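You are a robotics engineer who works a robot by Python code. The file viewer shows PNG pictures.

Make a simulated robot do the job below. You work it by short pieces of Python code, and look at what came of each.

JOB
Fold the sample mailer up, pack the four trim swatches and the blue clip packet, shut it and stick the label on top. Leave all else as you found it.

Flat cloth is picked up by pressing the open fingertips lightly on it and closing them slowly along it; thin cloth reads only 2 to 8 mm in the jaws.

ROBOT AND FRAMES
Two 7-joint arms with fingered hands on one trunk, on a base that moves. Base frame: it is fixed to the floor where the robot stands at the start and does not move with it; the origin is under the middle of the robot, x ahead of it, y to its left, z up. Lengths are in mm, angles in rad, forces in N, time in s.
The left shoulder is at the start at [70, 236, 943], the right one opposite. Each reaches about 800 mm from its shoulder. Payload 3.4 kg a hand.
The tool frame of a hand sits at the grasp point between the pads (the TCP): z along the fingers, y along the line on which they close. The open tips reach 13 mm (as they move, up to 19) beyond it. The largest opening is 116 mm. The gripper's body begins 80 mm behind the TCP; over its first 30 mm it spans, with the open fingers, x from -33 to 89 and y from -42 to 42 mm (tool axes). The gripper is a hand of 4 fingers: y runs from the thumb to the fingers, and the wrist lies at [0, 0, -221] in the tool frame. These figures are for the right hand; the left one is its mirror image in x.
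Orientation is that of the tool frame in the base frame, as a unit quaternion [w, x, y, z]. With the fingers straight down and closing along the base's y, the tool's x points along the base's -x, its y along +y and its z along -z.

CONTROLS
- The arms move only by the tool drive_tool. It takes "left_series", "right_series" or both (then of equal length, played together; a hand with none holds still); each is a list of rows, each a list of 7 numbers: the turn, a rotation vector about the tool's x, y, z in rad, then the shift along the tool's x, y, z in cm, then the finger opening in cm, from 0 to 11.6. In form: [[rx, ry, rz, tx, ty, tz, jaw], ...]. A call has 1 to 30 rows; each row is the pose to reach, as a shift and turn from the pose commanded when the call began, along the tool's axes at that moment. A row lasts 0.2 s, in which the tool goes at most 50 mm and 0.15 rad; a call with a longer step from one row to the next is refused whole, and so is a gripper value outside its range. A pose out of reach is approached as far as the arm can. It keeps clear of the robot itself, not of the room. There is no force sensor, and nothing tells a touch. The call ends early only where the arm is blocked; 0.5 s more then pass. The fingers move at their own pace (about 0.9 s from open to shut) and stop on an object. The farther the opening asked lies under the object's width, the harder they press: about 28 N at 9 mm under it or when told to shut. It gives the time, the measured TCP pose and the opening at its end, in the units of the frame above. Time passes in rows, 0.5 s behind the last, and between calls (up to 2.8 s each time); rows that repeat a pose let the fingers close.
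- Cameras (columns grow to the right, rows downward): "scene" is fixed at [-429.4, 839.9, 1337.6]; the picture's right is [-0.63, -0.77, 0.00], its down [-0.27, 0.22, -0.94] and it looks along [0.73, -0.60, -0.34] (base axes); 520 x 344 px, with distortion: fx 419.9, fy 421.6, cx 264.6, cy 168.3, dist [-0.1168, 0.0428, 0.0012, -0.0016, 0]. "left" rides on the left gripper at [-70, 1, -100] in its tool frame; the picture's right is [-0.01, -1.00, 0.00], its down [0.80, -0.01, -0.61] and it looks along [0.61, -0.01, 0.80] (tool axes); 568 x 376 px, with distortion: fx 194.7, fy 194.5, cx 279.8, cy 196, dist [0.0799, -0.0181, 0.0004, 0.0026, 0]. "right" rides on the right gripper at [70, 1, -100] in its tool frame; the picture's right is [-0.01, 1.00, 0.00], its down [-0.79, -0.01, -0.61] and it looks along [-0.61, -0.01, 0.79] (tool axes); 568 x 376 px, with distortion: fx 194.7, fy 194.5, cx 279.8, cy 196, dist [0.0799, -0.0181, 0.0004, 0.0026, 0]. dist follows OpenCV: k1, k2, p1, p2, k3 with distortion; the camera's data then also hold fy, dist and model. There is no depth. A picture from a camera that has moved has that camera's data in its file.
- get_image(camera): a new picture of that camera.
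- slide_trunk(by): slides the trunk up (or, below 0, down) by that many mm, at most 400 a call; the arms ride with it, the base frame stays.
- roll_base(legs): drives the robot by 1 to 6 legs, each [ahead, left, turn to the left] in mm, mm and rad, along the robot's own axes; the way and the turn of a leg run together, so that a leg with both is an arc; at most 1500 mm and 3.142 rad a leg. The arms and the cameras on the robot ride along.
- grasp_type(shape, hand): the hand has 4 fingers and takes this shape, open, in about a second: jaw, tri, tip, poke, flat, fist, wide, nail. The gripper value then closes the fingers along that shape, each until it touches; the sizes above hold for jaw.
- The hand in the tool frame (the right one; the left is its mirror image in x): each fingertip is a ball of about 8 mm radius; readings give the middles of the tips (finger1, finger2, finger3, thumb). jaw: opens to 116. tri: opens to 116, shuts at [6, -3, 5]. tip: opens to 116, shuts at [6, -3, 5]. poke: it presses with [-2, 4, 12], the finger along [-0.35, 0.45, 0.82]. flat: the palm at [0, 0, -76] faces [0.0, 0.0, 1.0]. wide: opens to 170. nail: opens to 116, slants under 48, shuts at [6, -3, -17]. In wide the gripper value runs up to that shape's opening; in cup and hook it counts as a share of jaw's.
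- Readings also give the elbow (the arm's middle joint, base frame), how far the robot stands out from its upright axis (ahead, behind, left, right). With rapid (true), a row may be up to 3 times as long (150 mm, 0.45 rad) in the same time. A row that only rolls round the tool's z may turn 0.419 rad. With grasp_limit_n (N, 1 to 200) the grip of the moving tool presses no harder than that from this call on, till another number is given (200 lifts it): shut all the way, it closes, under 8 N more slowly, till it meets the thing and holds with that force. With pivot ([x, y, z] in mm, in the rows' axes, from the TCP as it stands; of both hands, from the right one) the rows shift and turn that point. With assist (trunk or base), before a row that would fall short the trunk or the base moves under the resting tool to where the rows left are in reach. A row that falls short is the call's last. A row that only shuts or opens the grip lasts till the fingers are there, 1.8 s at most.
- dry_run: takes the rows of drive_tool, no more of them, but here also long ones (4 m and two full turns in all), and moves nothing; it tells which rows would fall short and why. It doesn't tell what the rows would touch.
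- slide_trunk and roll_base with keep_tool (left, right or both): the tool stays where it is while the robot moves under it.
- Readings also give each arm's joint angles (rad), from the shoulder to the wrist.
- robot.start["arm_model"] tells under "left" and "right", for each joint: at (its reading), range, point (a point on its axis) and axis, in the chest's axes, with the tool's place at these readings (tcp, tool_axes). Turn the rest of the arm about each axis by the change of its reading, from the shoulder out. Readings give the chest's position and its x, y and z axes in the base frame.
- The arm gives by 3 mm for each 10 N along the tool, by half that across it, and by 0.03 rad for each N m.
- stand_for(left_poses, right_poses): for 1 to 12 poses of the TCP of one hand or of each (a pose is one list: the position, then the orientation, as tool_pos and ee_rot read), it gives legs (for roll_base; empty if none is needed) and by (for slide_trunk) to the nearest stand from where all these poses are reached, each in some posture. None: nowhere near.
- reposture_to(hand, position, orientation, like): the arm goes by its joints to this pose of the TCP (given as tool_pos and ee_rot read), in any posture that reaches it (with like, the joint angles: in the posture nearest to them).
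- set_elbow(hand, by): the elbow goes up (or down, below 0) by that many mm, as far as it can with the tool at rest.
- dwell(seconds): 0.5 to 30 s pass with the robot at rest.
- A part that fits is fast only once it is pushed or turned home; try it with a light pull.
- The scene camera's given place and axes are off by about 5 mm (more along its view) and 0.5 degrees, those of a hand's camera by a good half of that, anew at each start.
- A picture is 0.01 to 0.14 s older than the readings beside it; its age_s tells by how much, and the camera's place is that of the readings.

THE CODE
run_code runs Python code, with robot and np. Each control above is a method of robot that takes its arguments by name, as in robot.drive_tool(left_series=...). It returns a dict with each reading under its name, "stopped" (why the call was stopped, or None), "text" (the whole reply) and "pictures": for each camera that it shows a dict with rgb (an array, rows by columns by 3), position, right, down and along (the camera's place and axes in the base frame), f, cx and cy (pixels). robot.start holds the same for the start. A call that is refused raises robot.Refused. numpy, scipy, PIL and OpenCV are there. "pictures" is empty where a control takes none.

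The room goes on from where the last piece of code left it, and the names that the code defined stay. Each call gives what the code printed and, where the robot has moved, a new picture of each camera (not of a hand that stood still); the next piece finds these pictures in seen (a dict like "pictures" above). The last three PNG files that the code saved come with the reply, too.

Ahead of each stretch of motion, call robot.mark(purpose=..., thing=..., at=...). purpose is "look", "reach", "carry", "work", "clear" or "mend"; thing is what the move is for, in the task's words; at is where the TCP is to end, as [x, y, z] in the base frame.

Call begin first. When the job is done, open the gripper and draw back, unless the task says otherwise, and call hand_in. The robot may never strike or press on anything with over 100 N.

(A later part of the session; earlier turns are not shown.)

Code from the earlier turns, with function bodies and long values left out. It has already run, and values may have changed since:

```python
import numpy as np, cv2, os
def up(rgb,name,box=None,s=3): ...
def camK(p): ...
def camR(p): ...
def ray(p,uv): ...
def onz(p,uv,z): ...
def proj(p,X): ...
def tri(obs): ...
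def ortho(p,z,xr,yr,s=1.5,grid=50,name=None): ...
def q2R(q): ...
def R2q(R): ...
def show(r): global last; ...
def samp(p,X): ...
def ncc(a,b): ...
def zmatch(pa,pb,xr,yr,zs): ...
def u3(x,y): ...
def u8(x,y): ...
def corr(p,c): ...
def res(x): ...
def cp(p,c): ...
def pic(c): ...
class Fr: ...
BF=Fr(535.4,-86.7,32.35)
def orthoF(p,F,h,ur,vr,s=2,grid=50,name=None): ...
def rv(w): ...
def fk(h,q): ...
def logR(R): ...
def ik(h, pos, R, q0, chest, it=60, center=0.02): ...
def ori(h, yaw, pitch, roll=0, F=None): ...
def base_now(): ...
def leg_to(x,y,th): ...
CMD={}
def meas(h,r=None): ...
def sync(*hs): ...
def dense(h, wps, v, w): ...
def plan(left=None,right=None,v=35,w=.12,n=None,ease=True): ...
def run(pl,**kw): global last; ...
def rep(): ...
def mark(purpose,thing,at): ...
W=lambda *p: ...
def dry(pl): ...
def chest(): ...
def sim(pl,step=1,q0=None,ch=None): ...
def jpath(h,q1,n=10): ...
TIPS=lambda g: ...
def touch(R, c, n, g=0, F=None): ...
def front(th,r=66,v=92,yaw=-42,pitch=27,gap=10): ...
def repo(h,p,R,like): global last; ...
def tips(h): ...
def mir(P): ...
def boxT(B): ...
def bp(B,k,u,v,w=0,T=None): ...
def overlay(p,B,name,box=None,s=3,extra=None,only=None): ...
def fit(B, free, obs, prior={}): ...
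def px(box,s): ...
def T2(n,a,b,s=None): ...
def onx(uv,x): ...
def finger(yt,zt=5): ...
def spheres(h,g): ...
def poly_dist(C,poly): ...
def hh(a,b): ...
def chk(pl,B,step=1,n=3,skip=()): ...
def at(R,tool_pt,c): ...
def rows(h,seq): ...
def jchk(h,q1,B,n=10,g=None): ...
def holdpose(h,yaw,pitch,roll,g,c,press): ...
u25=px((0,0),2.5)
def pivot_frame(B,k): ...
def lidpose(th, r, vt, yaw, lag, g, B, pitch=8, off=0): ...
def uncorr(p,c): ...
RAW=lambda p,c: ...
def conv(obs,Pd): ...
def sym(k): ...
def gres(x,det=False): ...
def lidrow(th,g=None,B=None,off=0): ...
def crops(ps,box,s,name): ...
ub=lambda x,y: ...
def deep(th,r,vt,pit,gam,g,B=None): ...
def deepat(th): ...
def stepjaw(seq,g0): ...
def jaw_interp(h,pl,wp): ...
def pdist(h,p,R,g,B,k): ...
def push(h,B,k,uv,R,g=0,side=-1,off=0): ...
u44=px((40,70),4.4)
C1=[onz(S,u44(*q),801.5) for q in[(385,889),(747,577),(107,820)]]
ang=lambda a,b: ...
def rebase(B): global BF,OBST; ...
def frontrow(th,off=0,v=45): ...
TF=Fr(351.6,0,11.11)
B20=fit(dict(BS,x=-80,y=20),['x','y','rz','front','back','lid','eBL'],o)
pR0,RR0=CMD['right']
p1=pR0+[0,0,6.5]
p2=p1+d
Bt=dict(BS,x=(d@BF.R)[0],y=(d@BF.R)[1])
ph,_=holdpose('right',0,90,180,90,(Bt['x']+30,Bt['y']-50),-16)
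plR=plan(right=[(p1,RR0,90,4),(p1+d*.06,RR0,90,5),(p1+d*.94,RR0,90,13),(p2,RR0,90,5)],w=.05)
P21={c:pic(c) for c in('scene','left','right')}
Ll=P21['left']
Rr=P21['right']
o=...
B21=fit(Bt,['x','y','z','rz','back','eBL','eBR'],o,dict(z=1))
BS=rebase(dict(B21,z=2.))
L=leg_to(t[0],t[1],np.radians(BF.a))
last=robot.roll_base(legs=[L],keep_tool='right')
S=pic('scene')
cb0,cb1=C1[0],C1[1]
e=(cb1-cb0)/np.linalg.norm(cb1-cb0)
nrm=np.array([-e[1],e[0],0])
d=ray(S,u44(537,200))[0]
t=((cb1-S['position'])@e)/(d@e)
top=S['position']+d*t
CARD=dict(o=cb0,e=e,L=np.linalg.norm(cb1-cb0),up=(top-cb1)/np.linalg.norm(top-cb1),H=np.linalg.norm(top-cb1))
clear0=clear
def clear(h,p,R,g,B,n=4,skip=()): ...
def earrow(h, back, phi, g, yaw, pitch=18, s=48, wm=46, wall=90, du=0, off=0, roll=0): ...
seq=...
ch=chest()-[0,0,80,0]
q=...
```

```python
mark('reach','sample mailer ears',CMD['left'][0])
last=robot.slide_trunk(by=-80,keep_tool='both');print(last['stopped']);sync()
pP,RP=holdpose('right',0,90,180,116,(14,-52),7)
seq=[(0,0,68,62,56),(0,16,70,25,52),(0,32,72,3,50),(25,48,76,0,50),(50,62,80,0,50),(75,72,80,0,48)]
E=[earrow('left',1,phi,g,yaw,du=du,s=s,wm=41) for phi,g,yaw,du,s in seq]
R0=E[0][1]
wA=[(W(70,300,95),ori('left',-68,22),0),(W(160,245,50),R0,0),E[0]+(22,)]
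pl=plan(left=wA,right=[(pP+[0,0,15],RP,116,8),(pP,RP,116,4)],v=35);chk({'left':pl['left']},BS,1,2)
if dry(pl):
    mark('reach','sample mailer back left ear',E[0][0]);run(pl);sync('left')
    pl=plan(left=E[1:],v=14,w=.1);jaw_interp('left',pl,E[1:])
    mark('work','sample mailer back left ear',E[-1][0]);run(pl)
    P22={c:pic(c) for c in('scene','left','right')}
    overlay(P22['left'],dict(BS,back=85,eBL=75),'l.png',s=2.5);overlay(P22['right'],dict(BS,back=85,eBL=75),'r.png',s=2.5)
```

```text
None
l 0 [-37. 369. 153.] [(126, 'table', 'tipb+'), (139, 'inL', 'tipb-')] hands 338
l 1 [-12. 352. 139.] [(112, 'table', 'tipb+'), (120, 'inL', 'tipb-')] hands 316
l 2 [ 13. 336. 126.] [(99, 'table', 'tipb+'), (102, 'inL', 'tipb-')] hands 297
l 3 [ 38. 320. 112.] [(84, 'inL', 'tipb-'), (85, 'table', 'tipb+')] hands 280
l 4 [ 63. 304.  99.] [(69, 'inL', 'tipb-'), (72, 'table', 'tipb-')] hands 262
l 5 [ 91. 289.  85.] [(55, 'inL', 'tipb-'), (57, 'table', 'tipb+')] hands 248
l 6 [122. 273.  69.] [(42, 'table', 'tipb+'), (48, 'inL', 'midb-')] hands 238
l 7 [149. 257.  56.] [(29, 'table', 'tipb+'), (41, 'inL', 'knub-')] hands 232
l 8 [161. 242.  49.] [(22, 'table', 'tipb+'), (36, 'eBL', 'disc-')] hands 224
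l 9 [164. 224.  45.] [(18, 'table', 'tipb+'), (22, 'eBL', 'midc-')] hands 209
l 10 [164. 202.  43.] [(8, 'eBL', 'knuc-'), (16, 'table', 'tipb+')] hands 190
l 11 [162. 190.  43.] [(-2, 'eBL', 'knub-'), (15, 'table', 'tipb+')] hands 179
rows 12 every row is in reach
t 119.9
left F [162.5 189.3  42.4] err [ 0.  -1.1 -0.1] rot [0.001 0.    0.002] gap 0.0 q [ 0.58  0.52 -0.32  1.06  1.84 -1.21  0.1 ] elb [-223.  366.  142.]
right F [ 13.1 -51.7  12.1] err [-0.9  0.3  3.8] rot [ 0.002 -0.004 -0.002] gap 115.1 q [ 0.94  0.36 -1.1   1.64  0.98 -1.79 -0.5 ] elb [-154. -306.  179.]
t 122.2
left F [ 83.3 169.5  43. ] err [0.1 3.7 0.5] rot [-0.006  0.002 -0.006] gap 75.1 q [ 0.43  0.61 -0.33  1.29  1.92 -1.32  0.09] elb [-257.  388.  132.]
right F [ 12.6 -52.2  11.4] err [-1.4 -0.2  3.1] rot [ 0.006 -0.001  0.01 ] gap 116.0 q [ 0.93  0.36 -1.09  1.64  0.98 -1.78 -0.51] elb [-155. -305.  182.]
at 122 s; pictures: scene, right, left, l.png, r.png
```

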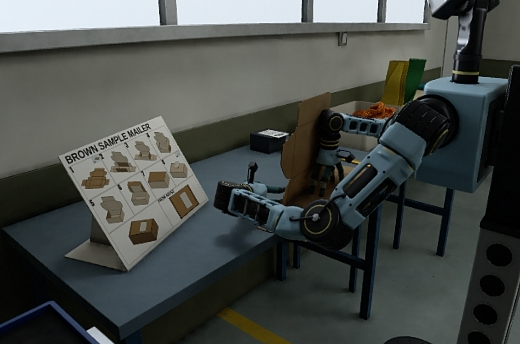

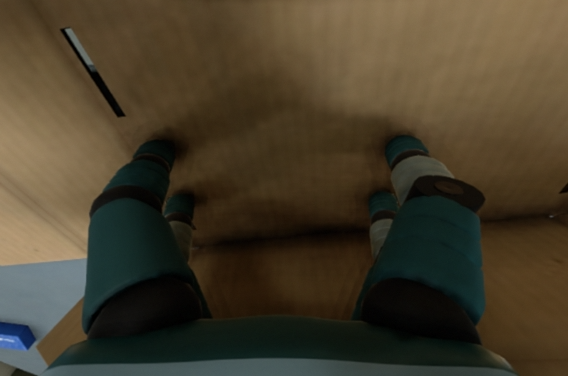

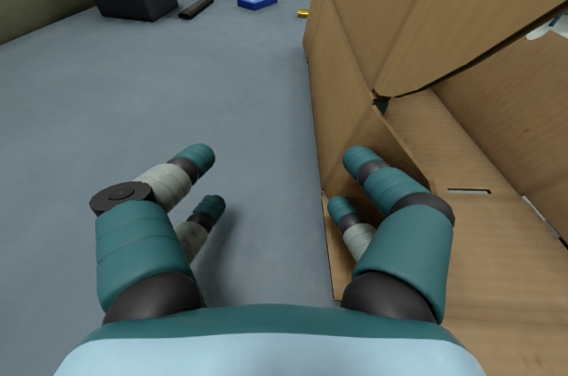

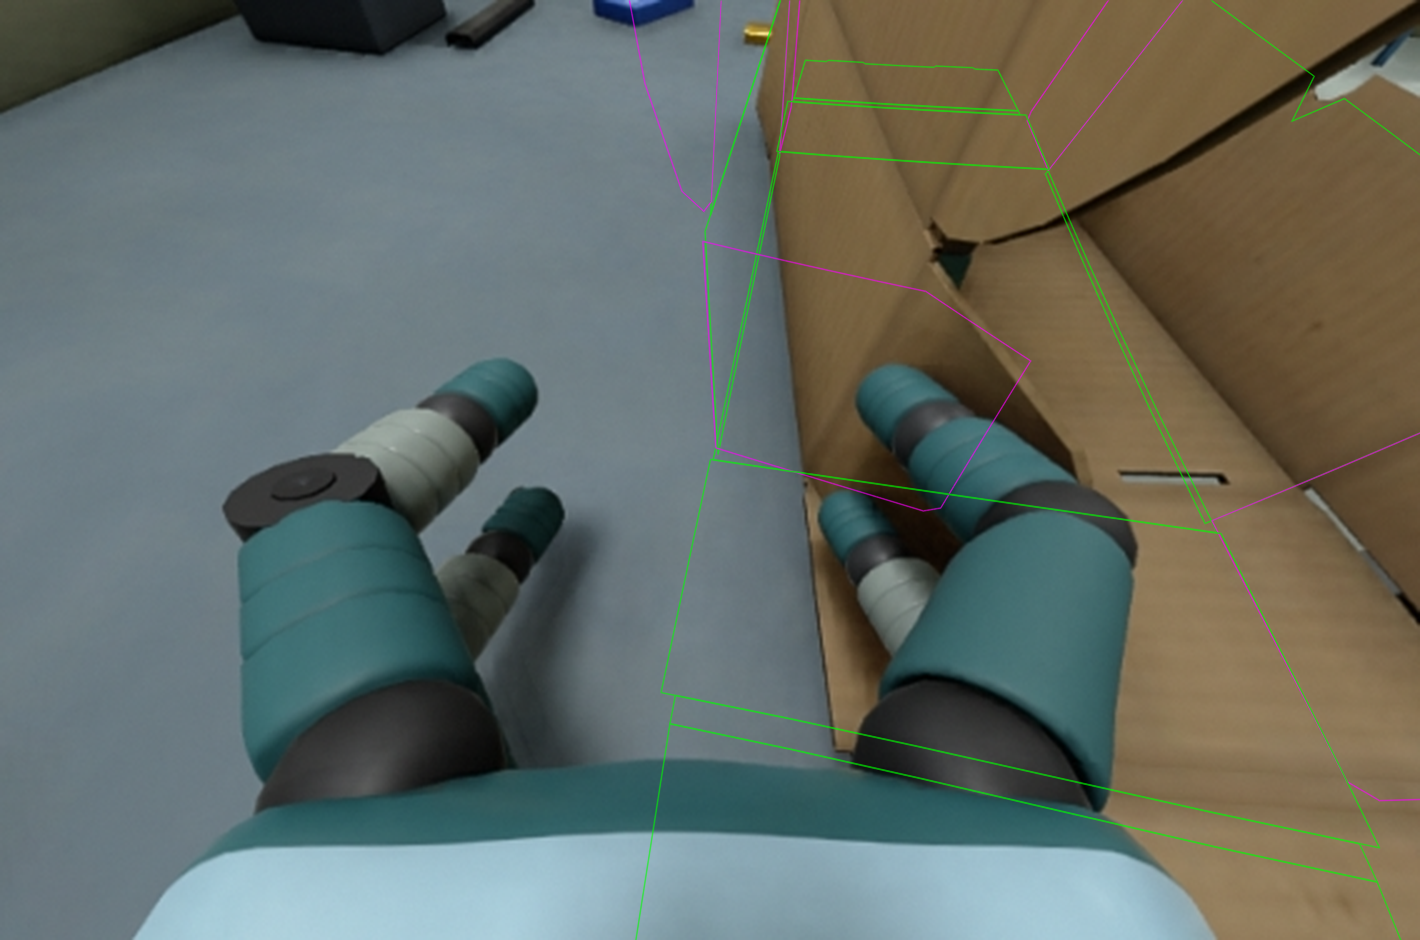

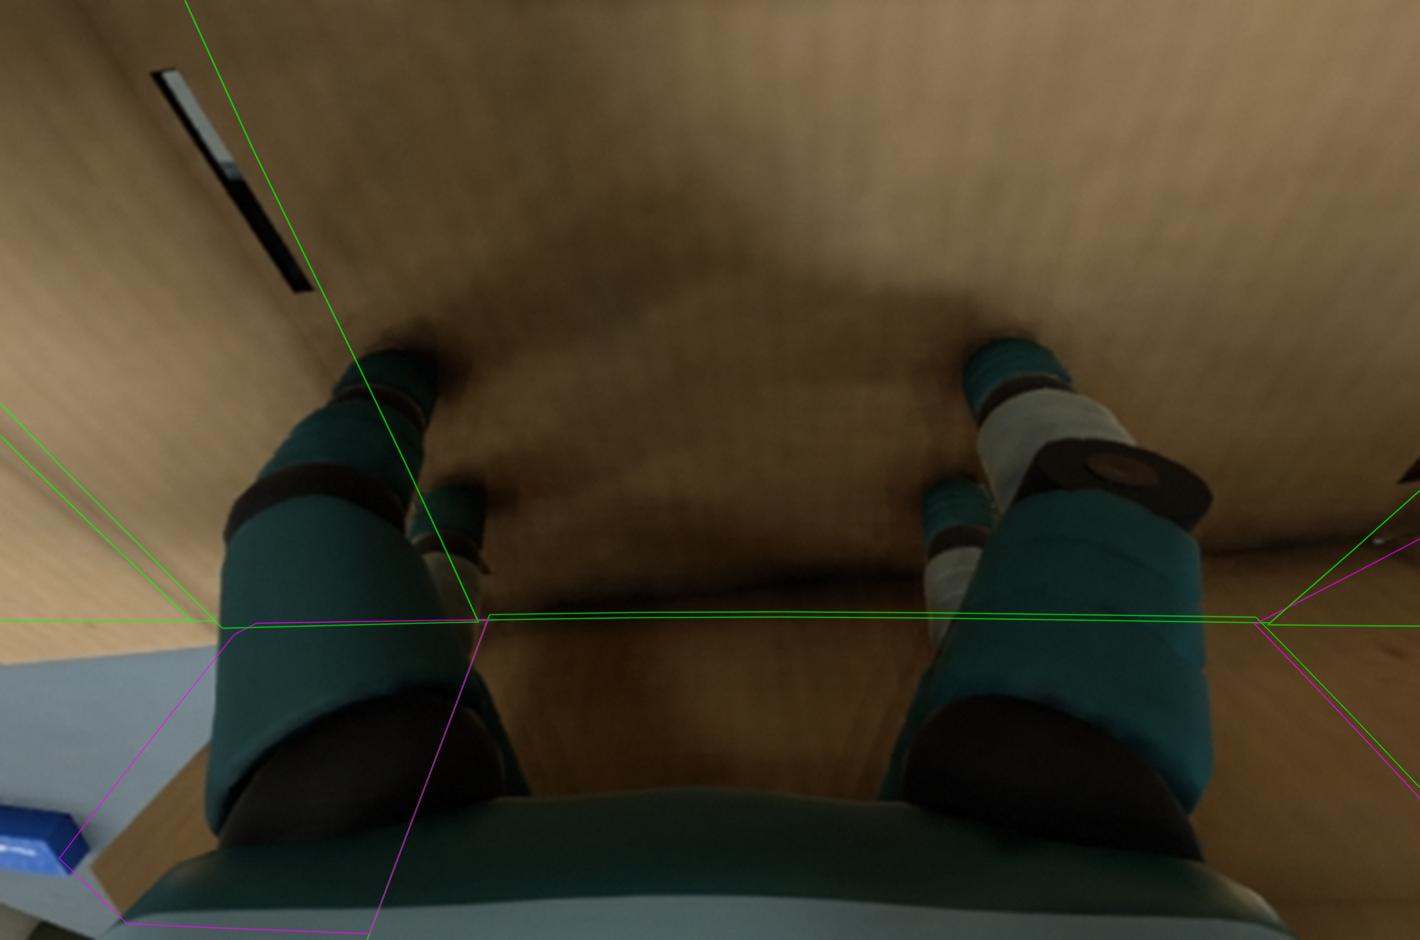

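```python
Ll=P22['left'];Rr=P22['right'];up(Ll['rgb'],'l.png',(270,0,568,320),4);up(P22['scene']['rgb'],'s.png',(200,70,420,260),6)
o=[(Ll,('base',-27,124.5),u25(1120,476)),(Ll,('base',-60,124.5),u25(1225,478)),(Ll,('sideL',83,131),u25(805,484)),(Ll,('sideL',83,214),u25(834,750)),(Rr,('base',-27,-124.5),u25(303,291)),(Rr,('base',-60,-124.5),u25(164,71)),(Ll,('lid',167,119),u25(935,228)),(Ll,('eBL',147,205),u25(1082,452)),(Ll,('front',-163,11),u25(1375,76)),(Ll,('eFL',-84,127),u25(1307,492))]
B22=fit(dict(BS,back=100,eBL=50,rz=6,x=-15),['x','y','z','rx','ry','rz','back','eBL','front'],o,dict(z=4,rx=1,ry=2))
overlay(Ll,B22,'a.png',s=2.5);print(tips('right'),tips('left'),clear('left',*meas('left'),75,B22))
```

```text
{'x': -16.6, 'y': -7.0, 'z': 1.5, 'rx': -0.1, 'ry': 1.2, 'rz': 7.7, 'back': 99.9, 'eBL': 68.2, 'front': 75.7} res [ 0.7  1.   0.8  4.7  0.8  0.4  4.4 52.7  0.   2.1]
[[  -6.3   12.7    6.5]
 [  30.8   14.4    6.7]
 [  32.1 -119.1    7.1]
 [  -4.8 -119.4    7.1]] [[128.9 167.   59.6]
 [126.4 177.8  23.4]
 [ 40.2 163.7  23.9]
 [ 39.1 152.1  60.3]] [(13, 'eBL', 'tipc-'), (15, 'back', 'tipc-'), (16, 'sideL', 'tipb-'), (16, 'table', 'tipb+')]
at 122 s; pictures: l.png, s.png, a.png
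```

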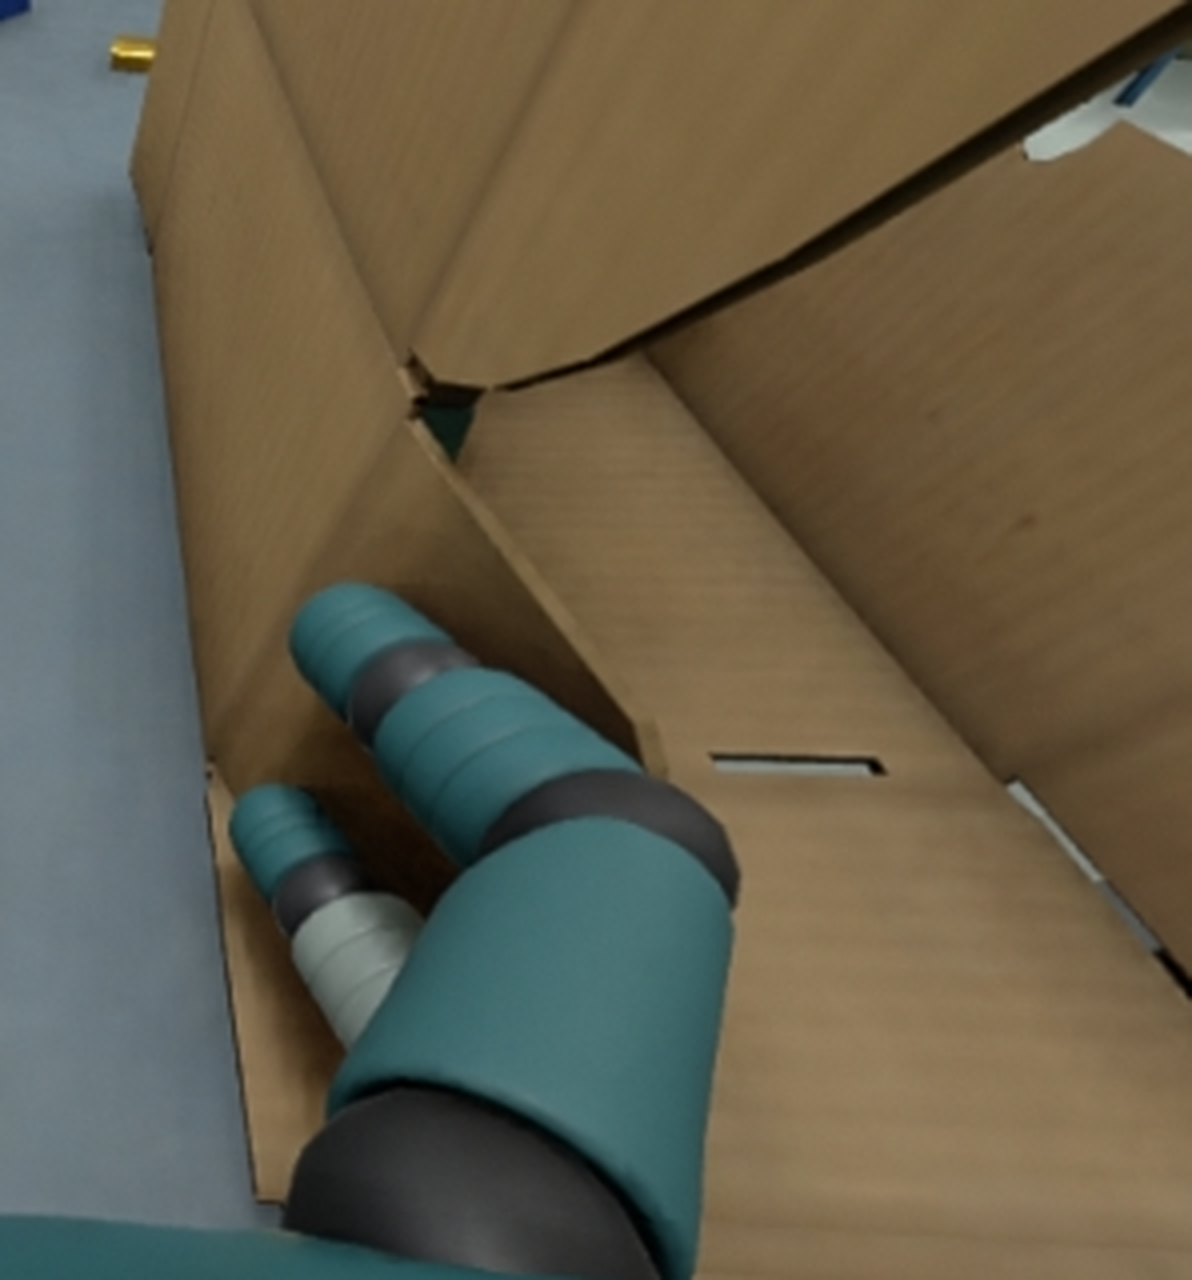

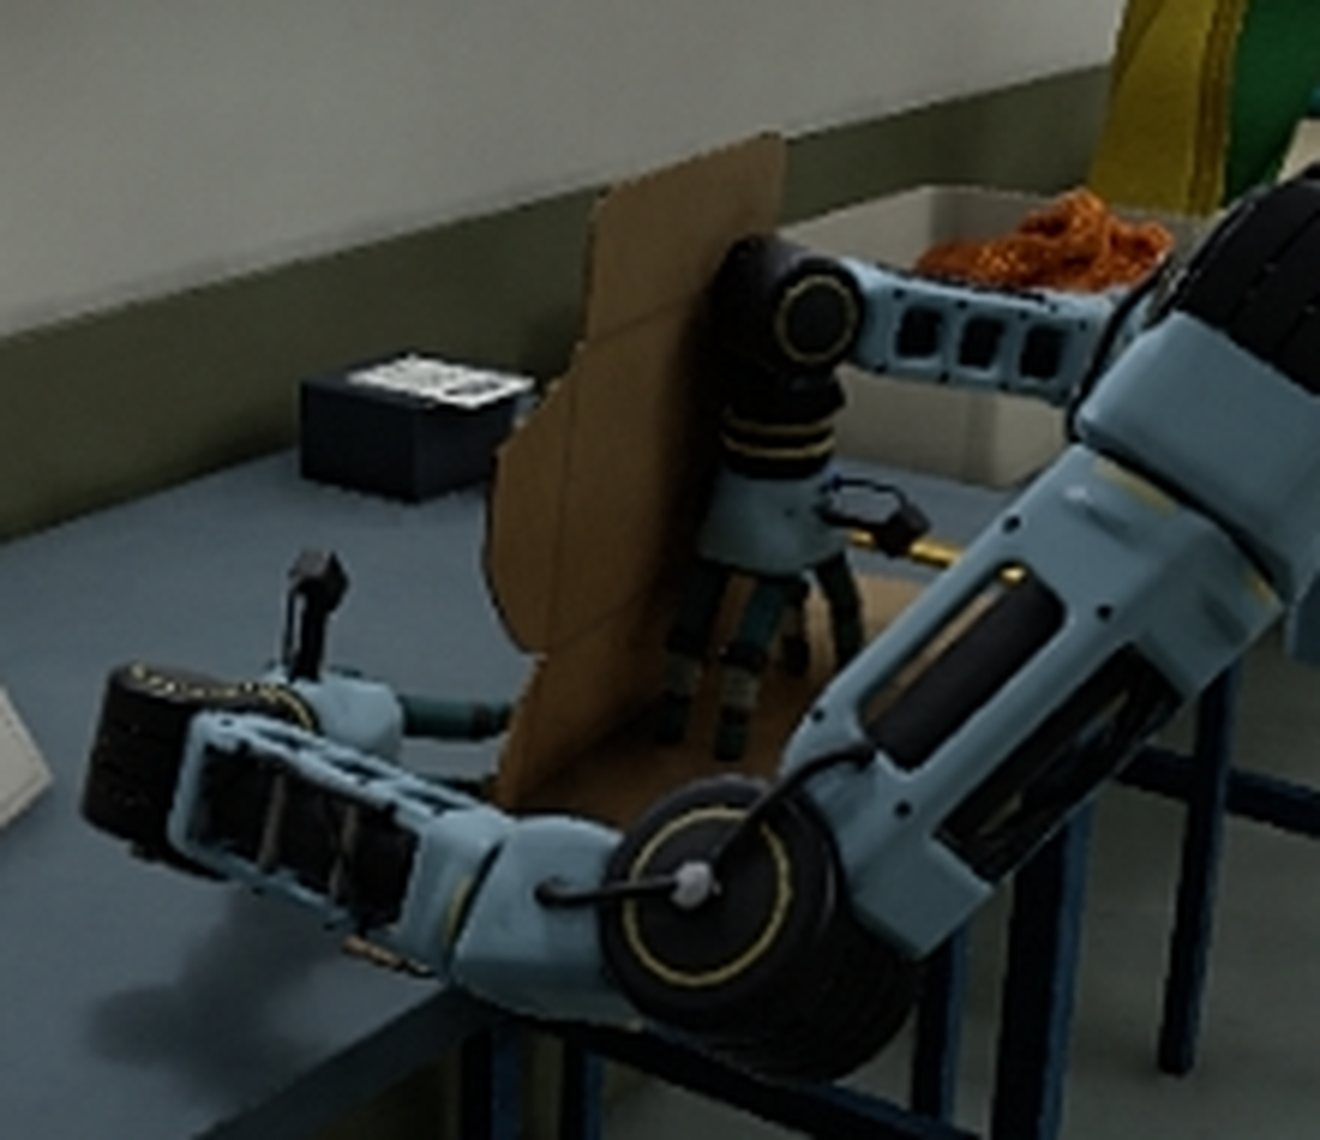

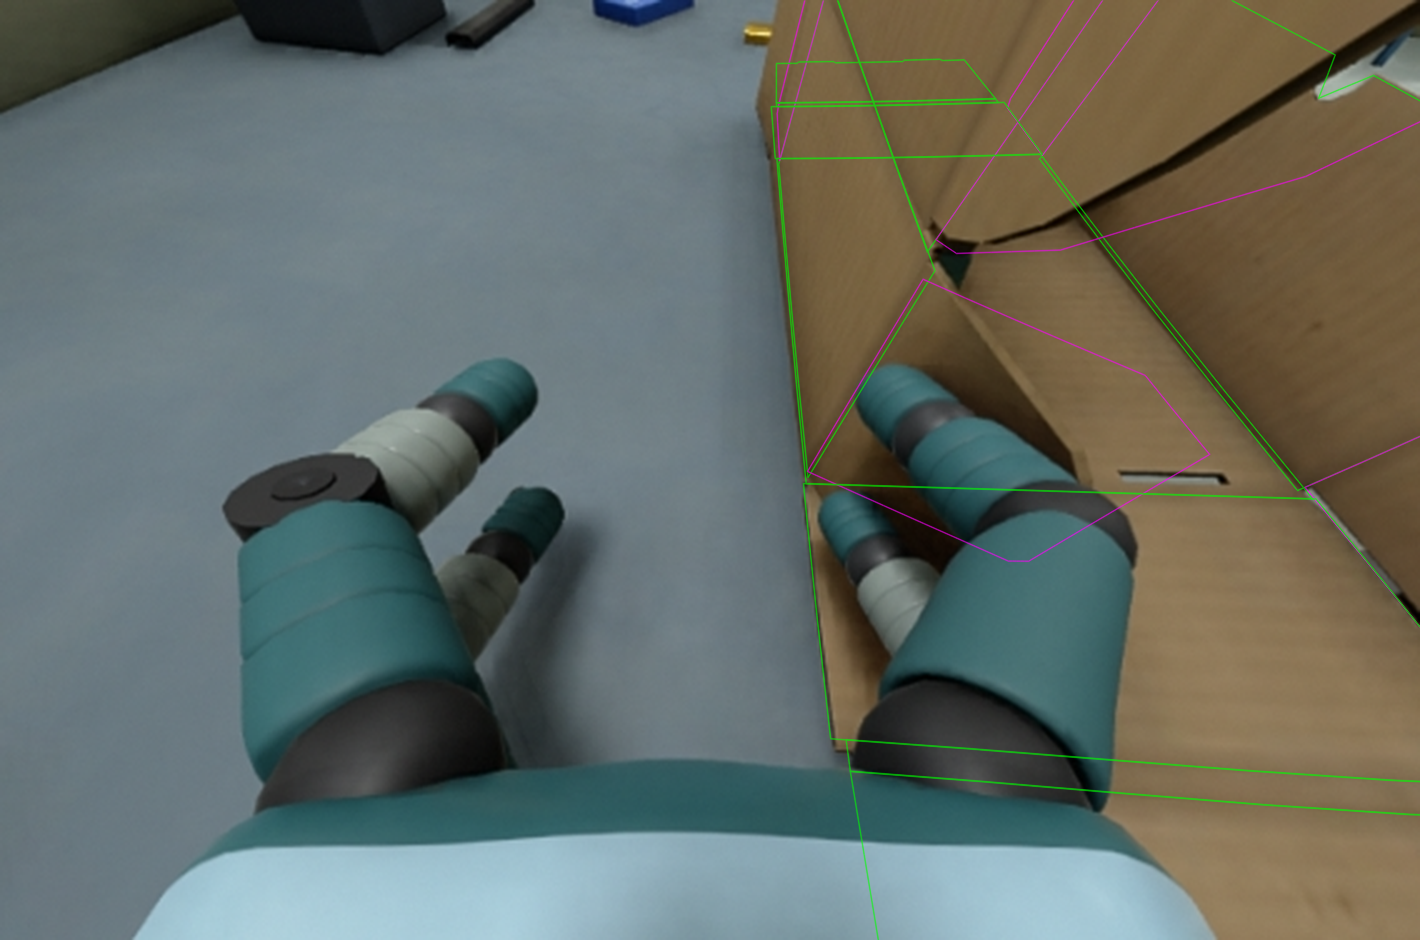

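```python
import inspect
PS=pic('scene');PL=pic('left');PR=pic('right')
up(PS['rgb'],'s.png',None,2.5) if False else None
import cv2
from PIL import Image
def sv(p,name,s=2.5,box=None):
    a=p['rgb'] if isinstance(p,dict) else p
    if box: a=a[box[1]:box[3],box[0]:box[2]]
    Image.fromarray(cv2.resize(np.ascontiguousarray(a),None,fx=s,fy=s,interpolation=cv2.INTER_CUBIC)).save(name)
sv(PS,'s.png');sv(PL,'l.png');sv(PR,'r.png')
```

```text
at 122 s; pictures: s.png, l.png, r.png
```

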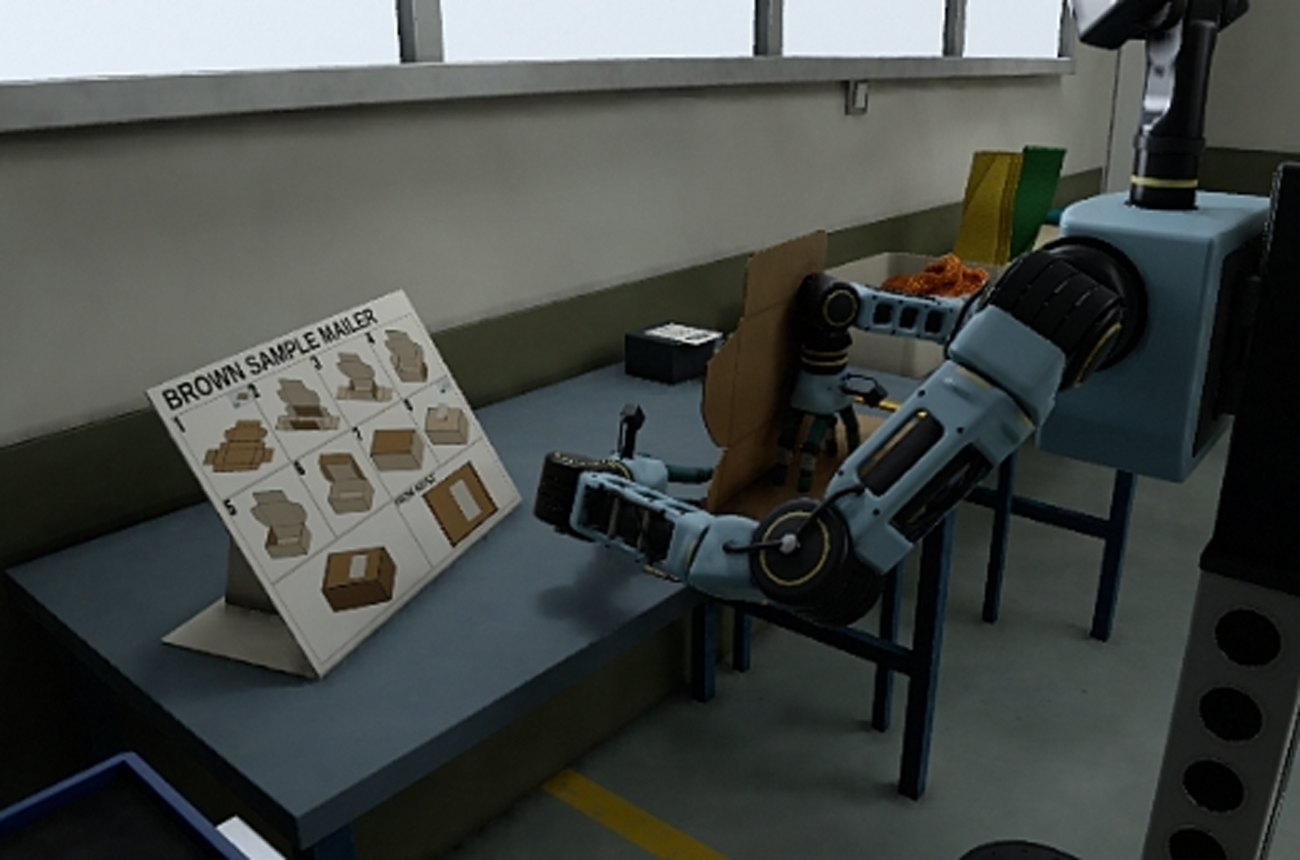

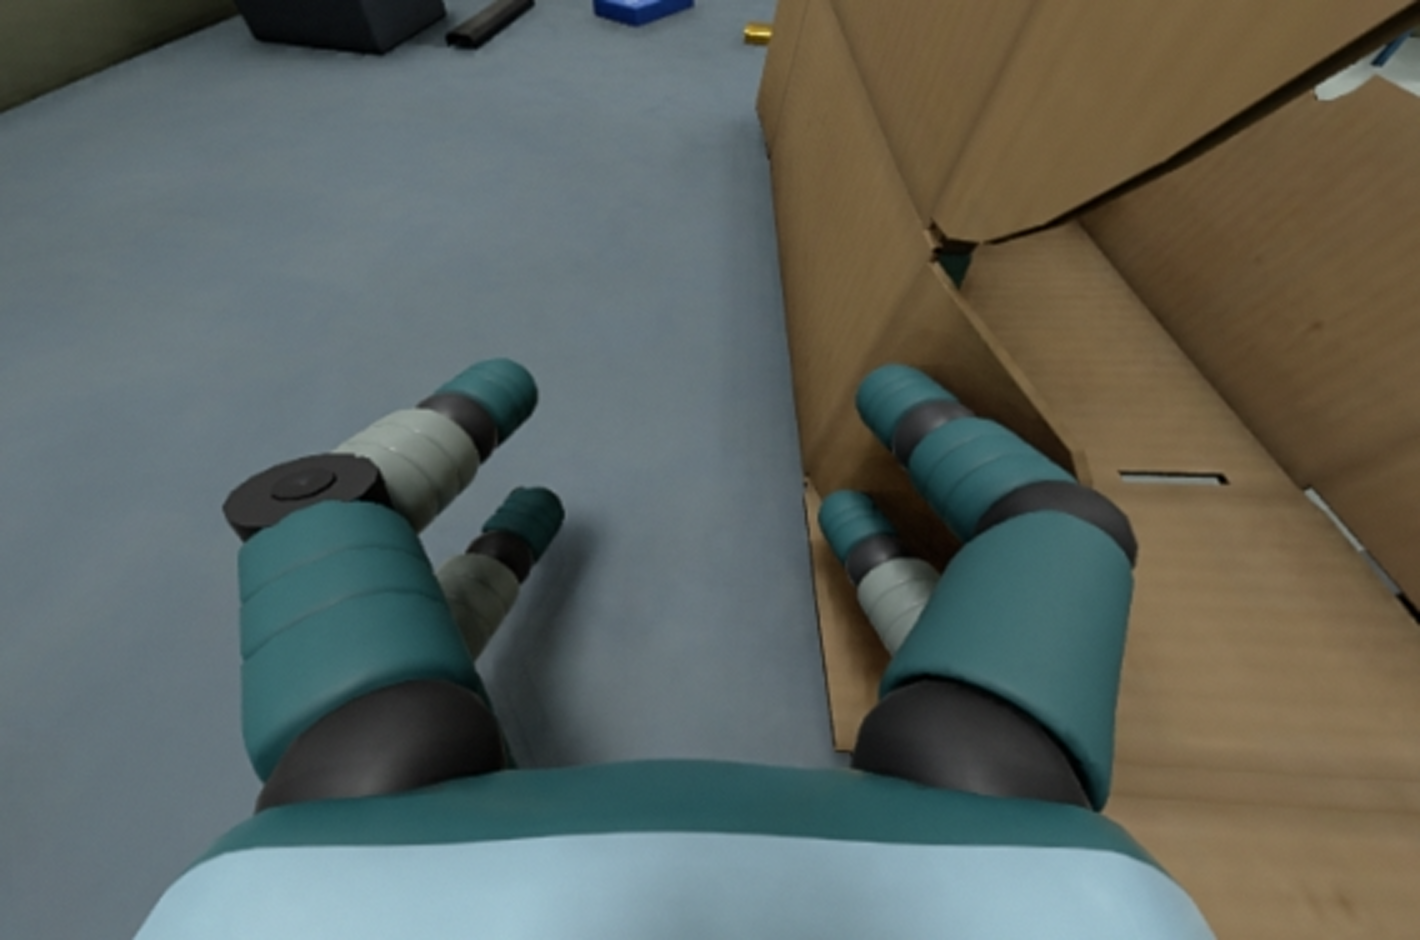

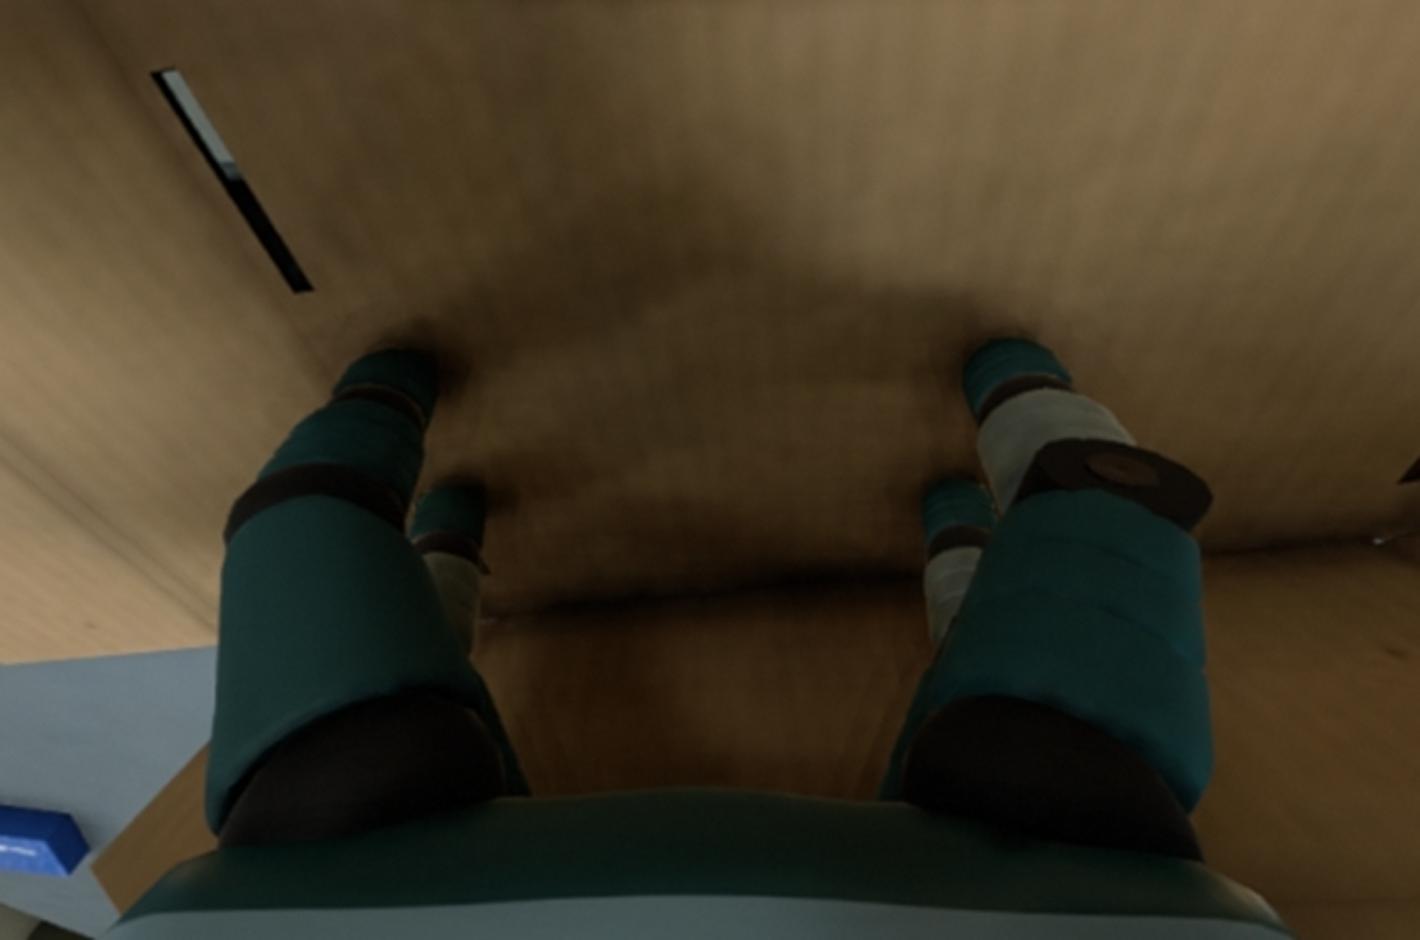

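```python
b=dict(B22,eBL=45)
overlay(PL,b,'l.png',(260,0,568,376),3.5);overlay(PS,b,'s.png',(250,70,400,230),6);overlay(PR,b,'r.png',None,2.5)
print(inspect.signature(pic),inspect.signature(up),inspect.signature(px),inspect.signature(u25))
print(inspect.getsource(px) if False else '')
print(last['text'])
```

```text
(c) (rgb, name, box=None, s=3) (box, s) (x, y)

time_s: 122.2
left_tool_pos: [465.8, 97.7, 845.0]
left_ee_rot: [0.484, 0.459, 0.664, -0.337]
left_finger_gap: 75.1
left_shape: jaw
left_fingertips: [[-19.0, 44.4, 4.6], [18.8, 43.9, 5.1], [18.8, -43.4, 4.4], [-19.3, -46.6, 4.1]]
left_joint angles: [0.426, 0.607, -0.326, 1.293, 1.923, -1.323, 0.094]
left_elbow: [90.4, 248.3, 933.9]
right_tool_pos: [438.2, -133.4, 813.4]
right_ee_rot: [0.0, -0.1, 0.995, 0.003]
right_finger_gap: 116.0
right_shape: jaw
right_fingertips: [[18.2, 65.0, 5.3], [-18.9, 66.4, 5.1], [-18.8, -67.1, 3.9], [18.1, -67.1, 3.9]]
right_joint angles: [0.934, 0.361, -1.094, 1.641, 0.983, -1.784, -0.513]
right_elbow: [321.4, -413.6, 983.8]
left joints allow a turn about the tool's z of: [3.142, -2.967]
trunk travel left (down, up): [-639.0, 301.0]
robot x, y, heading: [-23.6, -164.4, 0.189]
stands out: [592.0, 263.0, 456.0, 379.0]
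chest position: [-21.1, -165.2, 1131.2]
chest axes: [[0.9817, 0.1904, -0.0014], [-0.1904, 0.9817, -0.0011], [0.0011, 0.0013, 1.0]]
at 122 s; pictures: l.png, s.png, r.png
```

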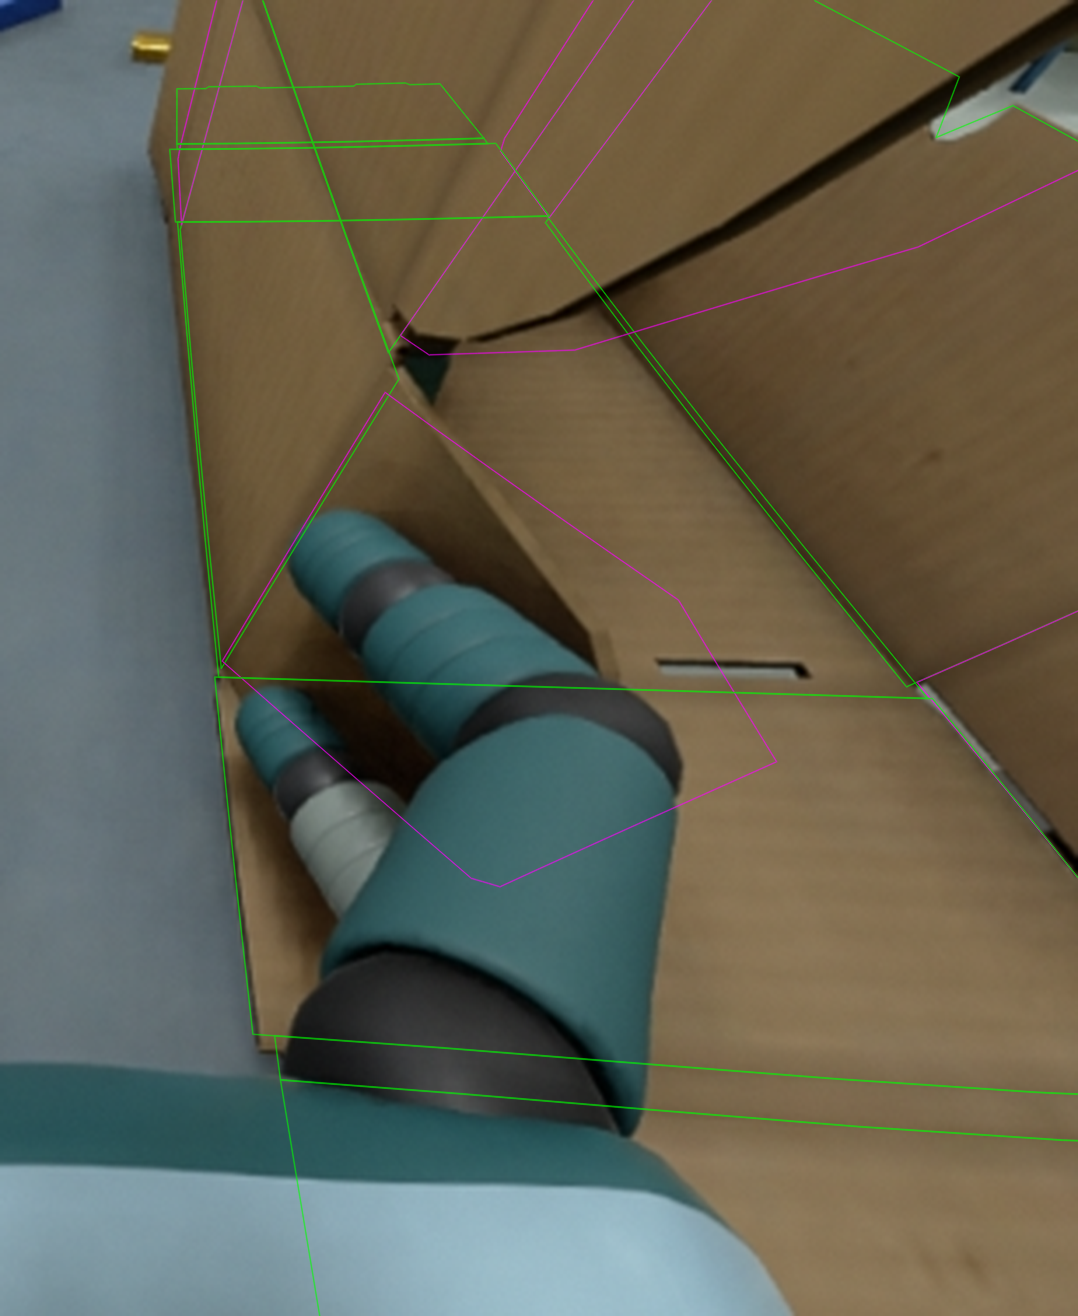

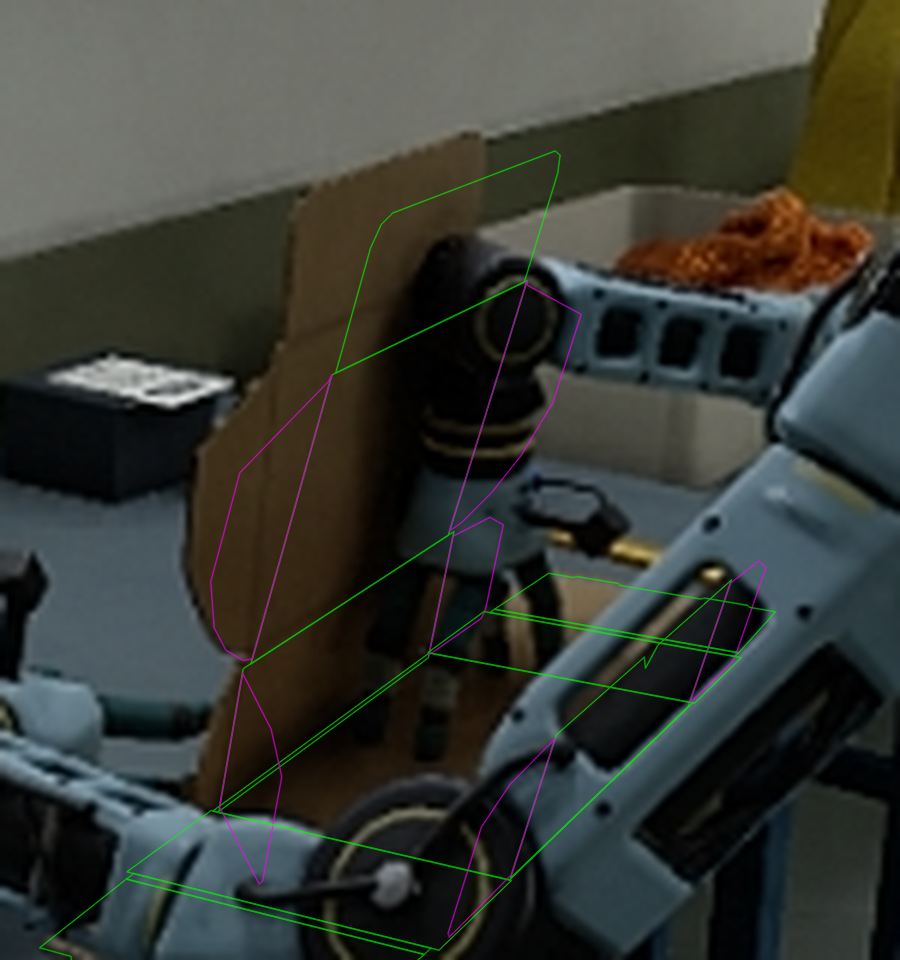

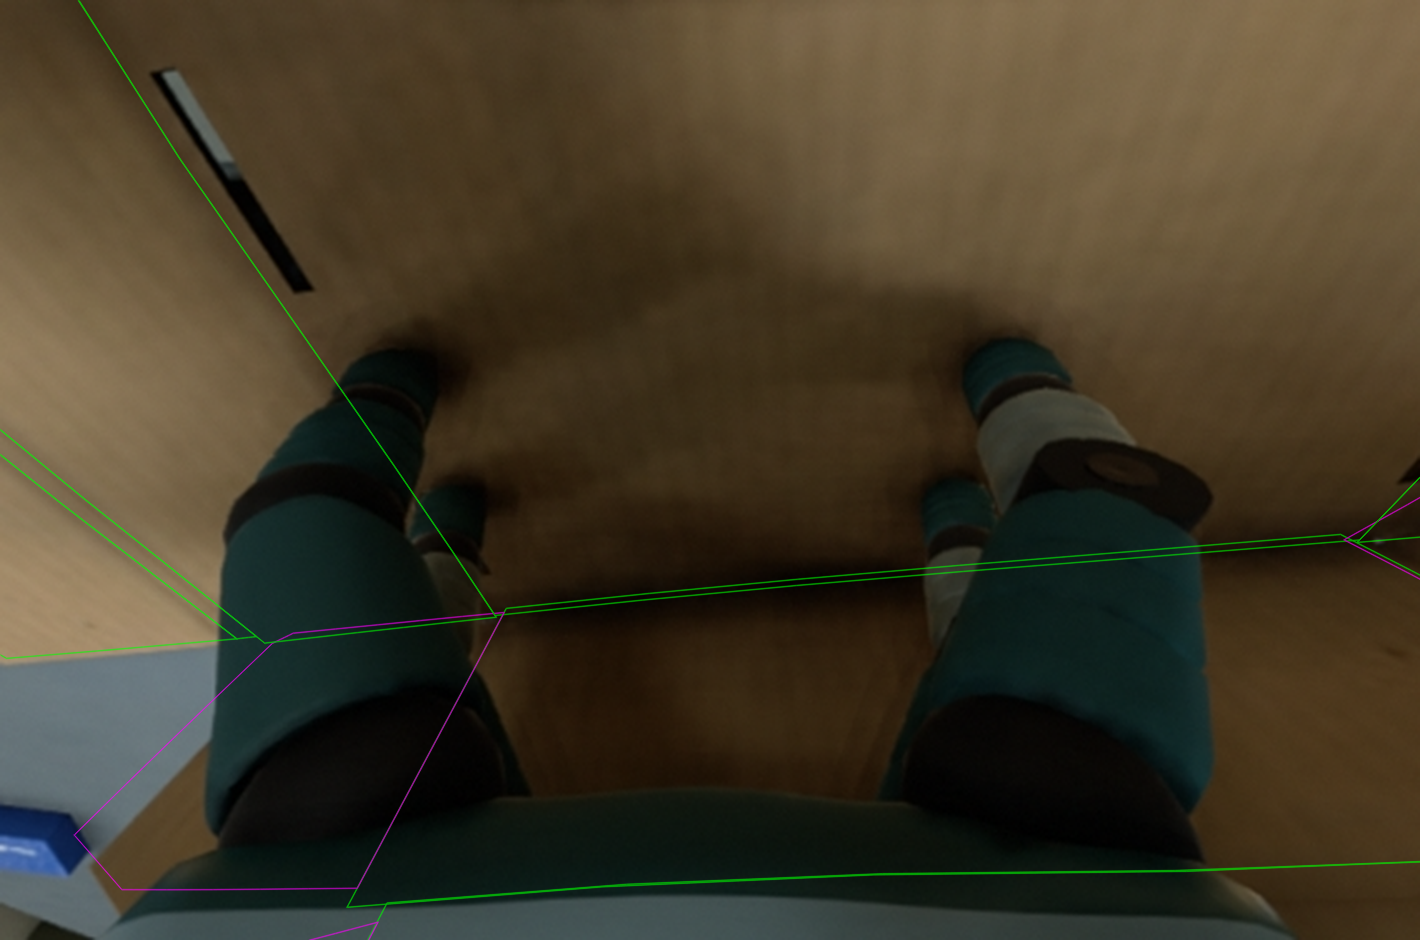

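```python
l=lambda x,y:np.array([260+(x+.5)/3.5-.5,(y+.5)/3.5-.5])
s_=lambda x,y:np.array([250+(x+.5)/6-.5,70+(y+.5)/6-.5])
r_=lambda x,y:np.array([(x+.5)/2.5-.5,(y+.5)/2.5-.5])
obs=[(PL,('sideL',83,214,0),l(258,1050)),(PL,('sideL',83,131,0),l(218,680)),(PL,('front',-83,127,0),l(918,684)),(PL,('base',-27,122,0),l(657,660)),(PL,('base',-60,122,0),l(798,662)),
(PL,('back',164,127,-2.6),l(398,372)),(PL,('eBL',158,180,0),l(608,634)),(PL,('front',-153,0,0),l(1015,104)),
(PR,('base',-27,-122,0),r_(313,290)),(PR,('base',-60,-122,0),r_(175,68)),(PR,('base',82,127,0),r_(1378,541)),(PR,('base',82,-127,0),r_(487,621)),
(PS,('lid',324,119,0),s_(283,345)),(PS,('tuck',403,-105,0),s_(478,131)),(PS,('tuck',403,105,0),s_(305,190))]
B23=fit(dict(B22,eBL=30,lid=-5),['x','y','z','rx','ry','rz','back','front','lid','tuck','eBL'],obs,prior=dict(z=2,rx=1,ry=1,tuck=5))
overlay(PL,B23,'l.png',(260,0,568,376),3.5);overlay(PS,B23,'s.png',(250,70,400,230),6)
```

```text
{'x': -17.0, 'y': -6.2, 'z': 3.3, 'rx': -0.3, 'ry': 0.8, 'rz': 7.8, 'back': 99.9, 'front': 64.4, 'lid': -4.6, 'tuck': -1.9, 'eBL': 20.4} res [ 3.1  1.2  0.8  1.6  3.3  0.7  5.3 14.4  0.6  1.   9.   7.6  1.5  1.3  0.7]
at 122 s; pictures: l.png, s.png
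```

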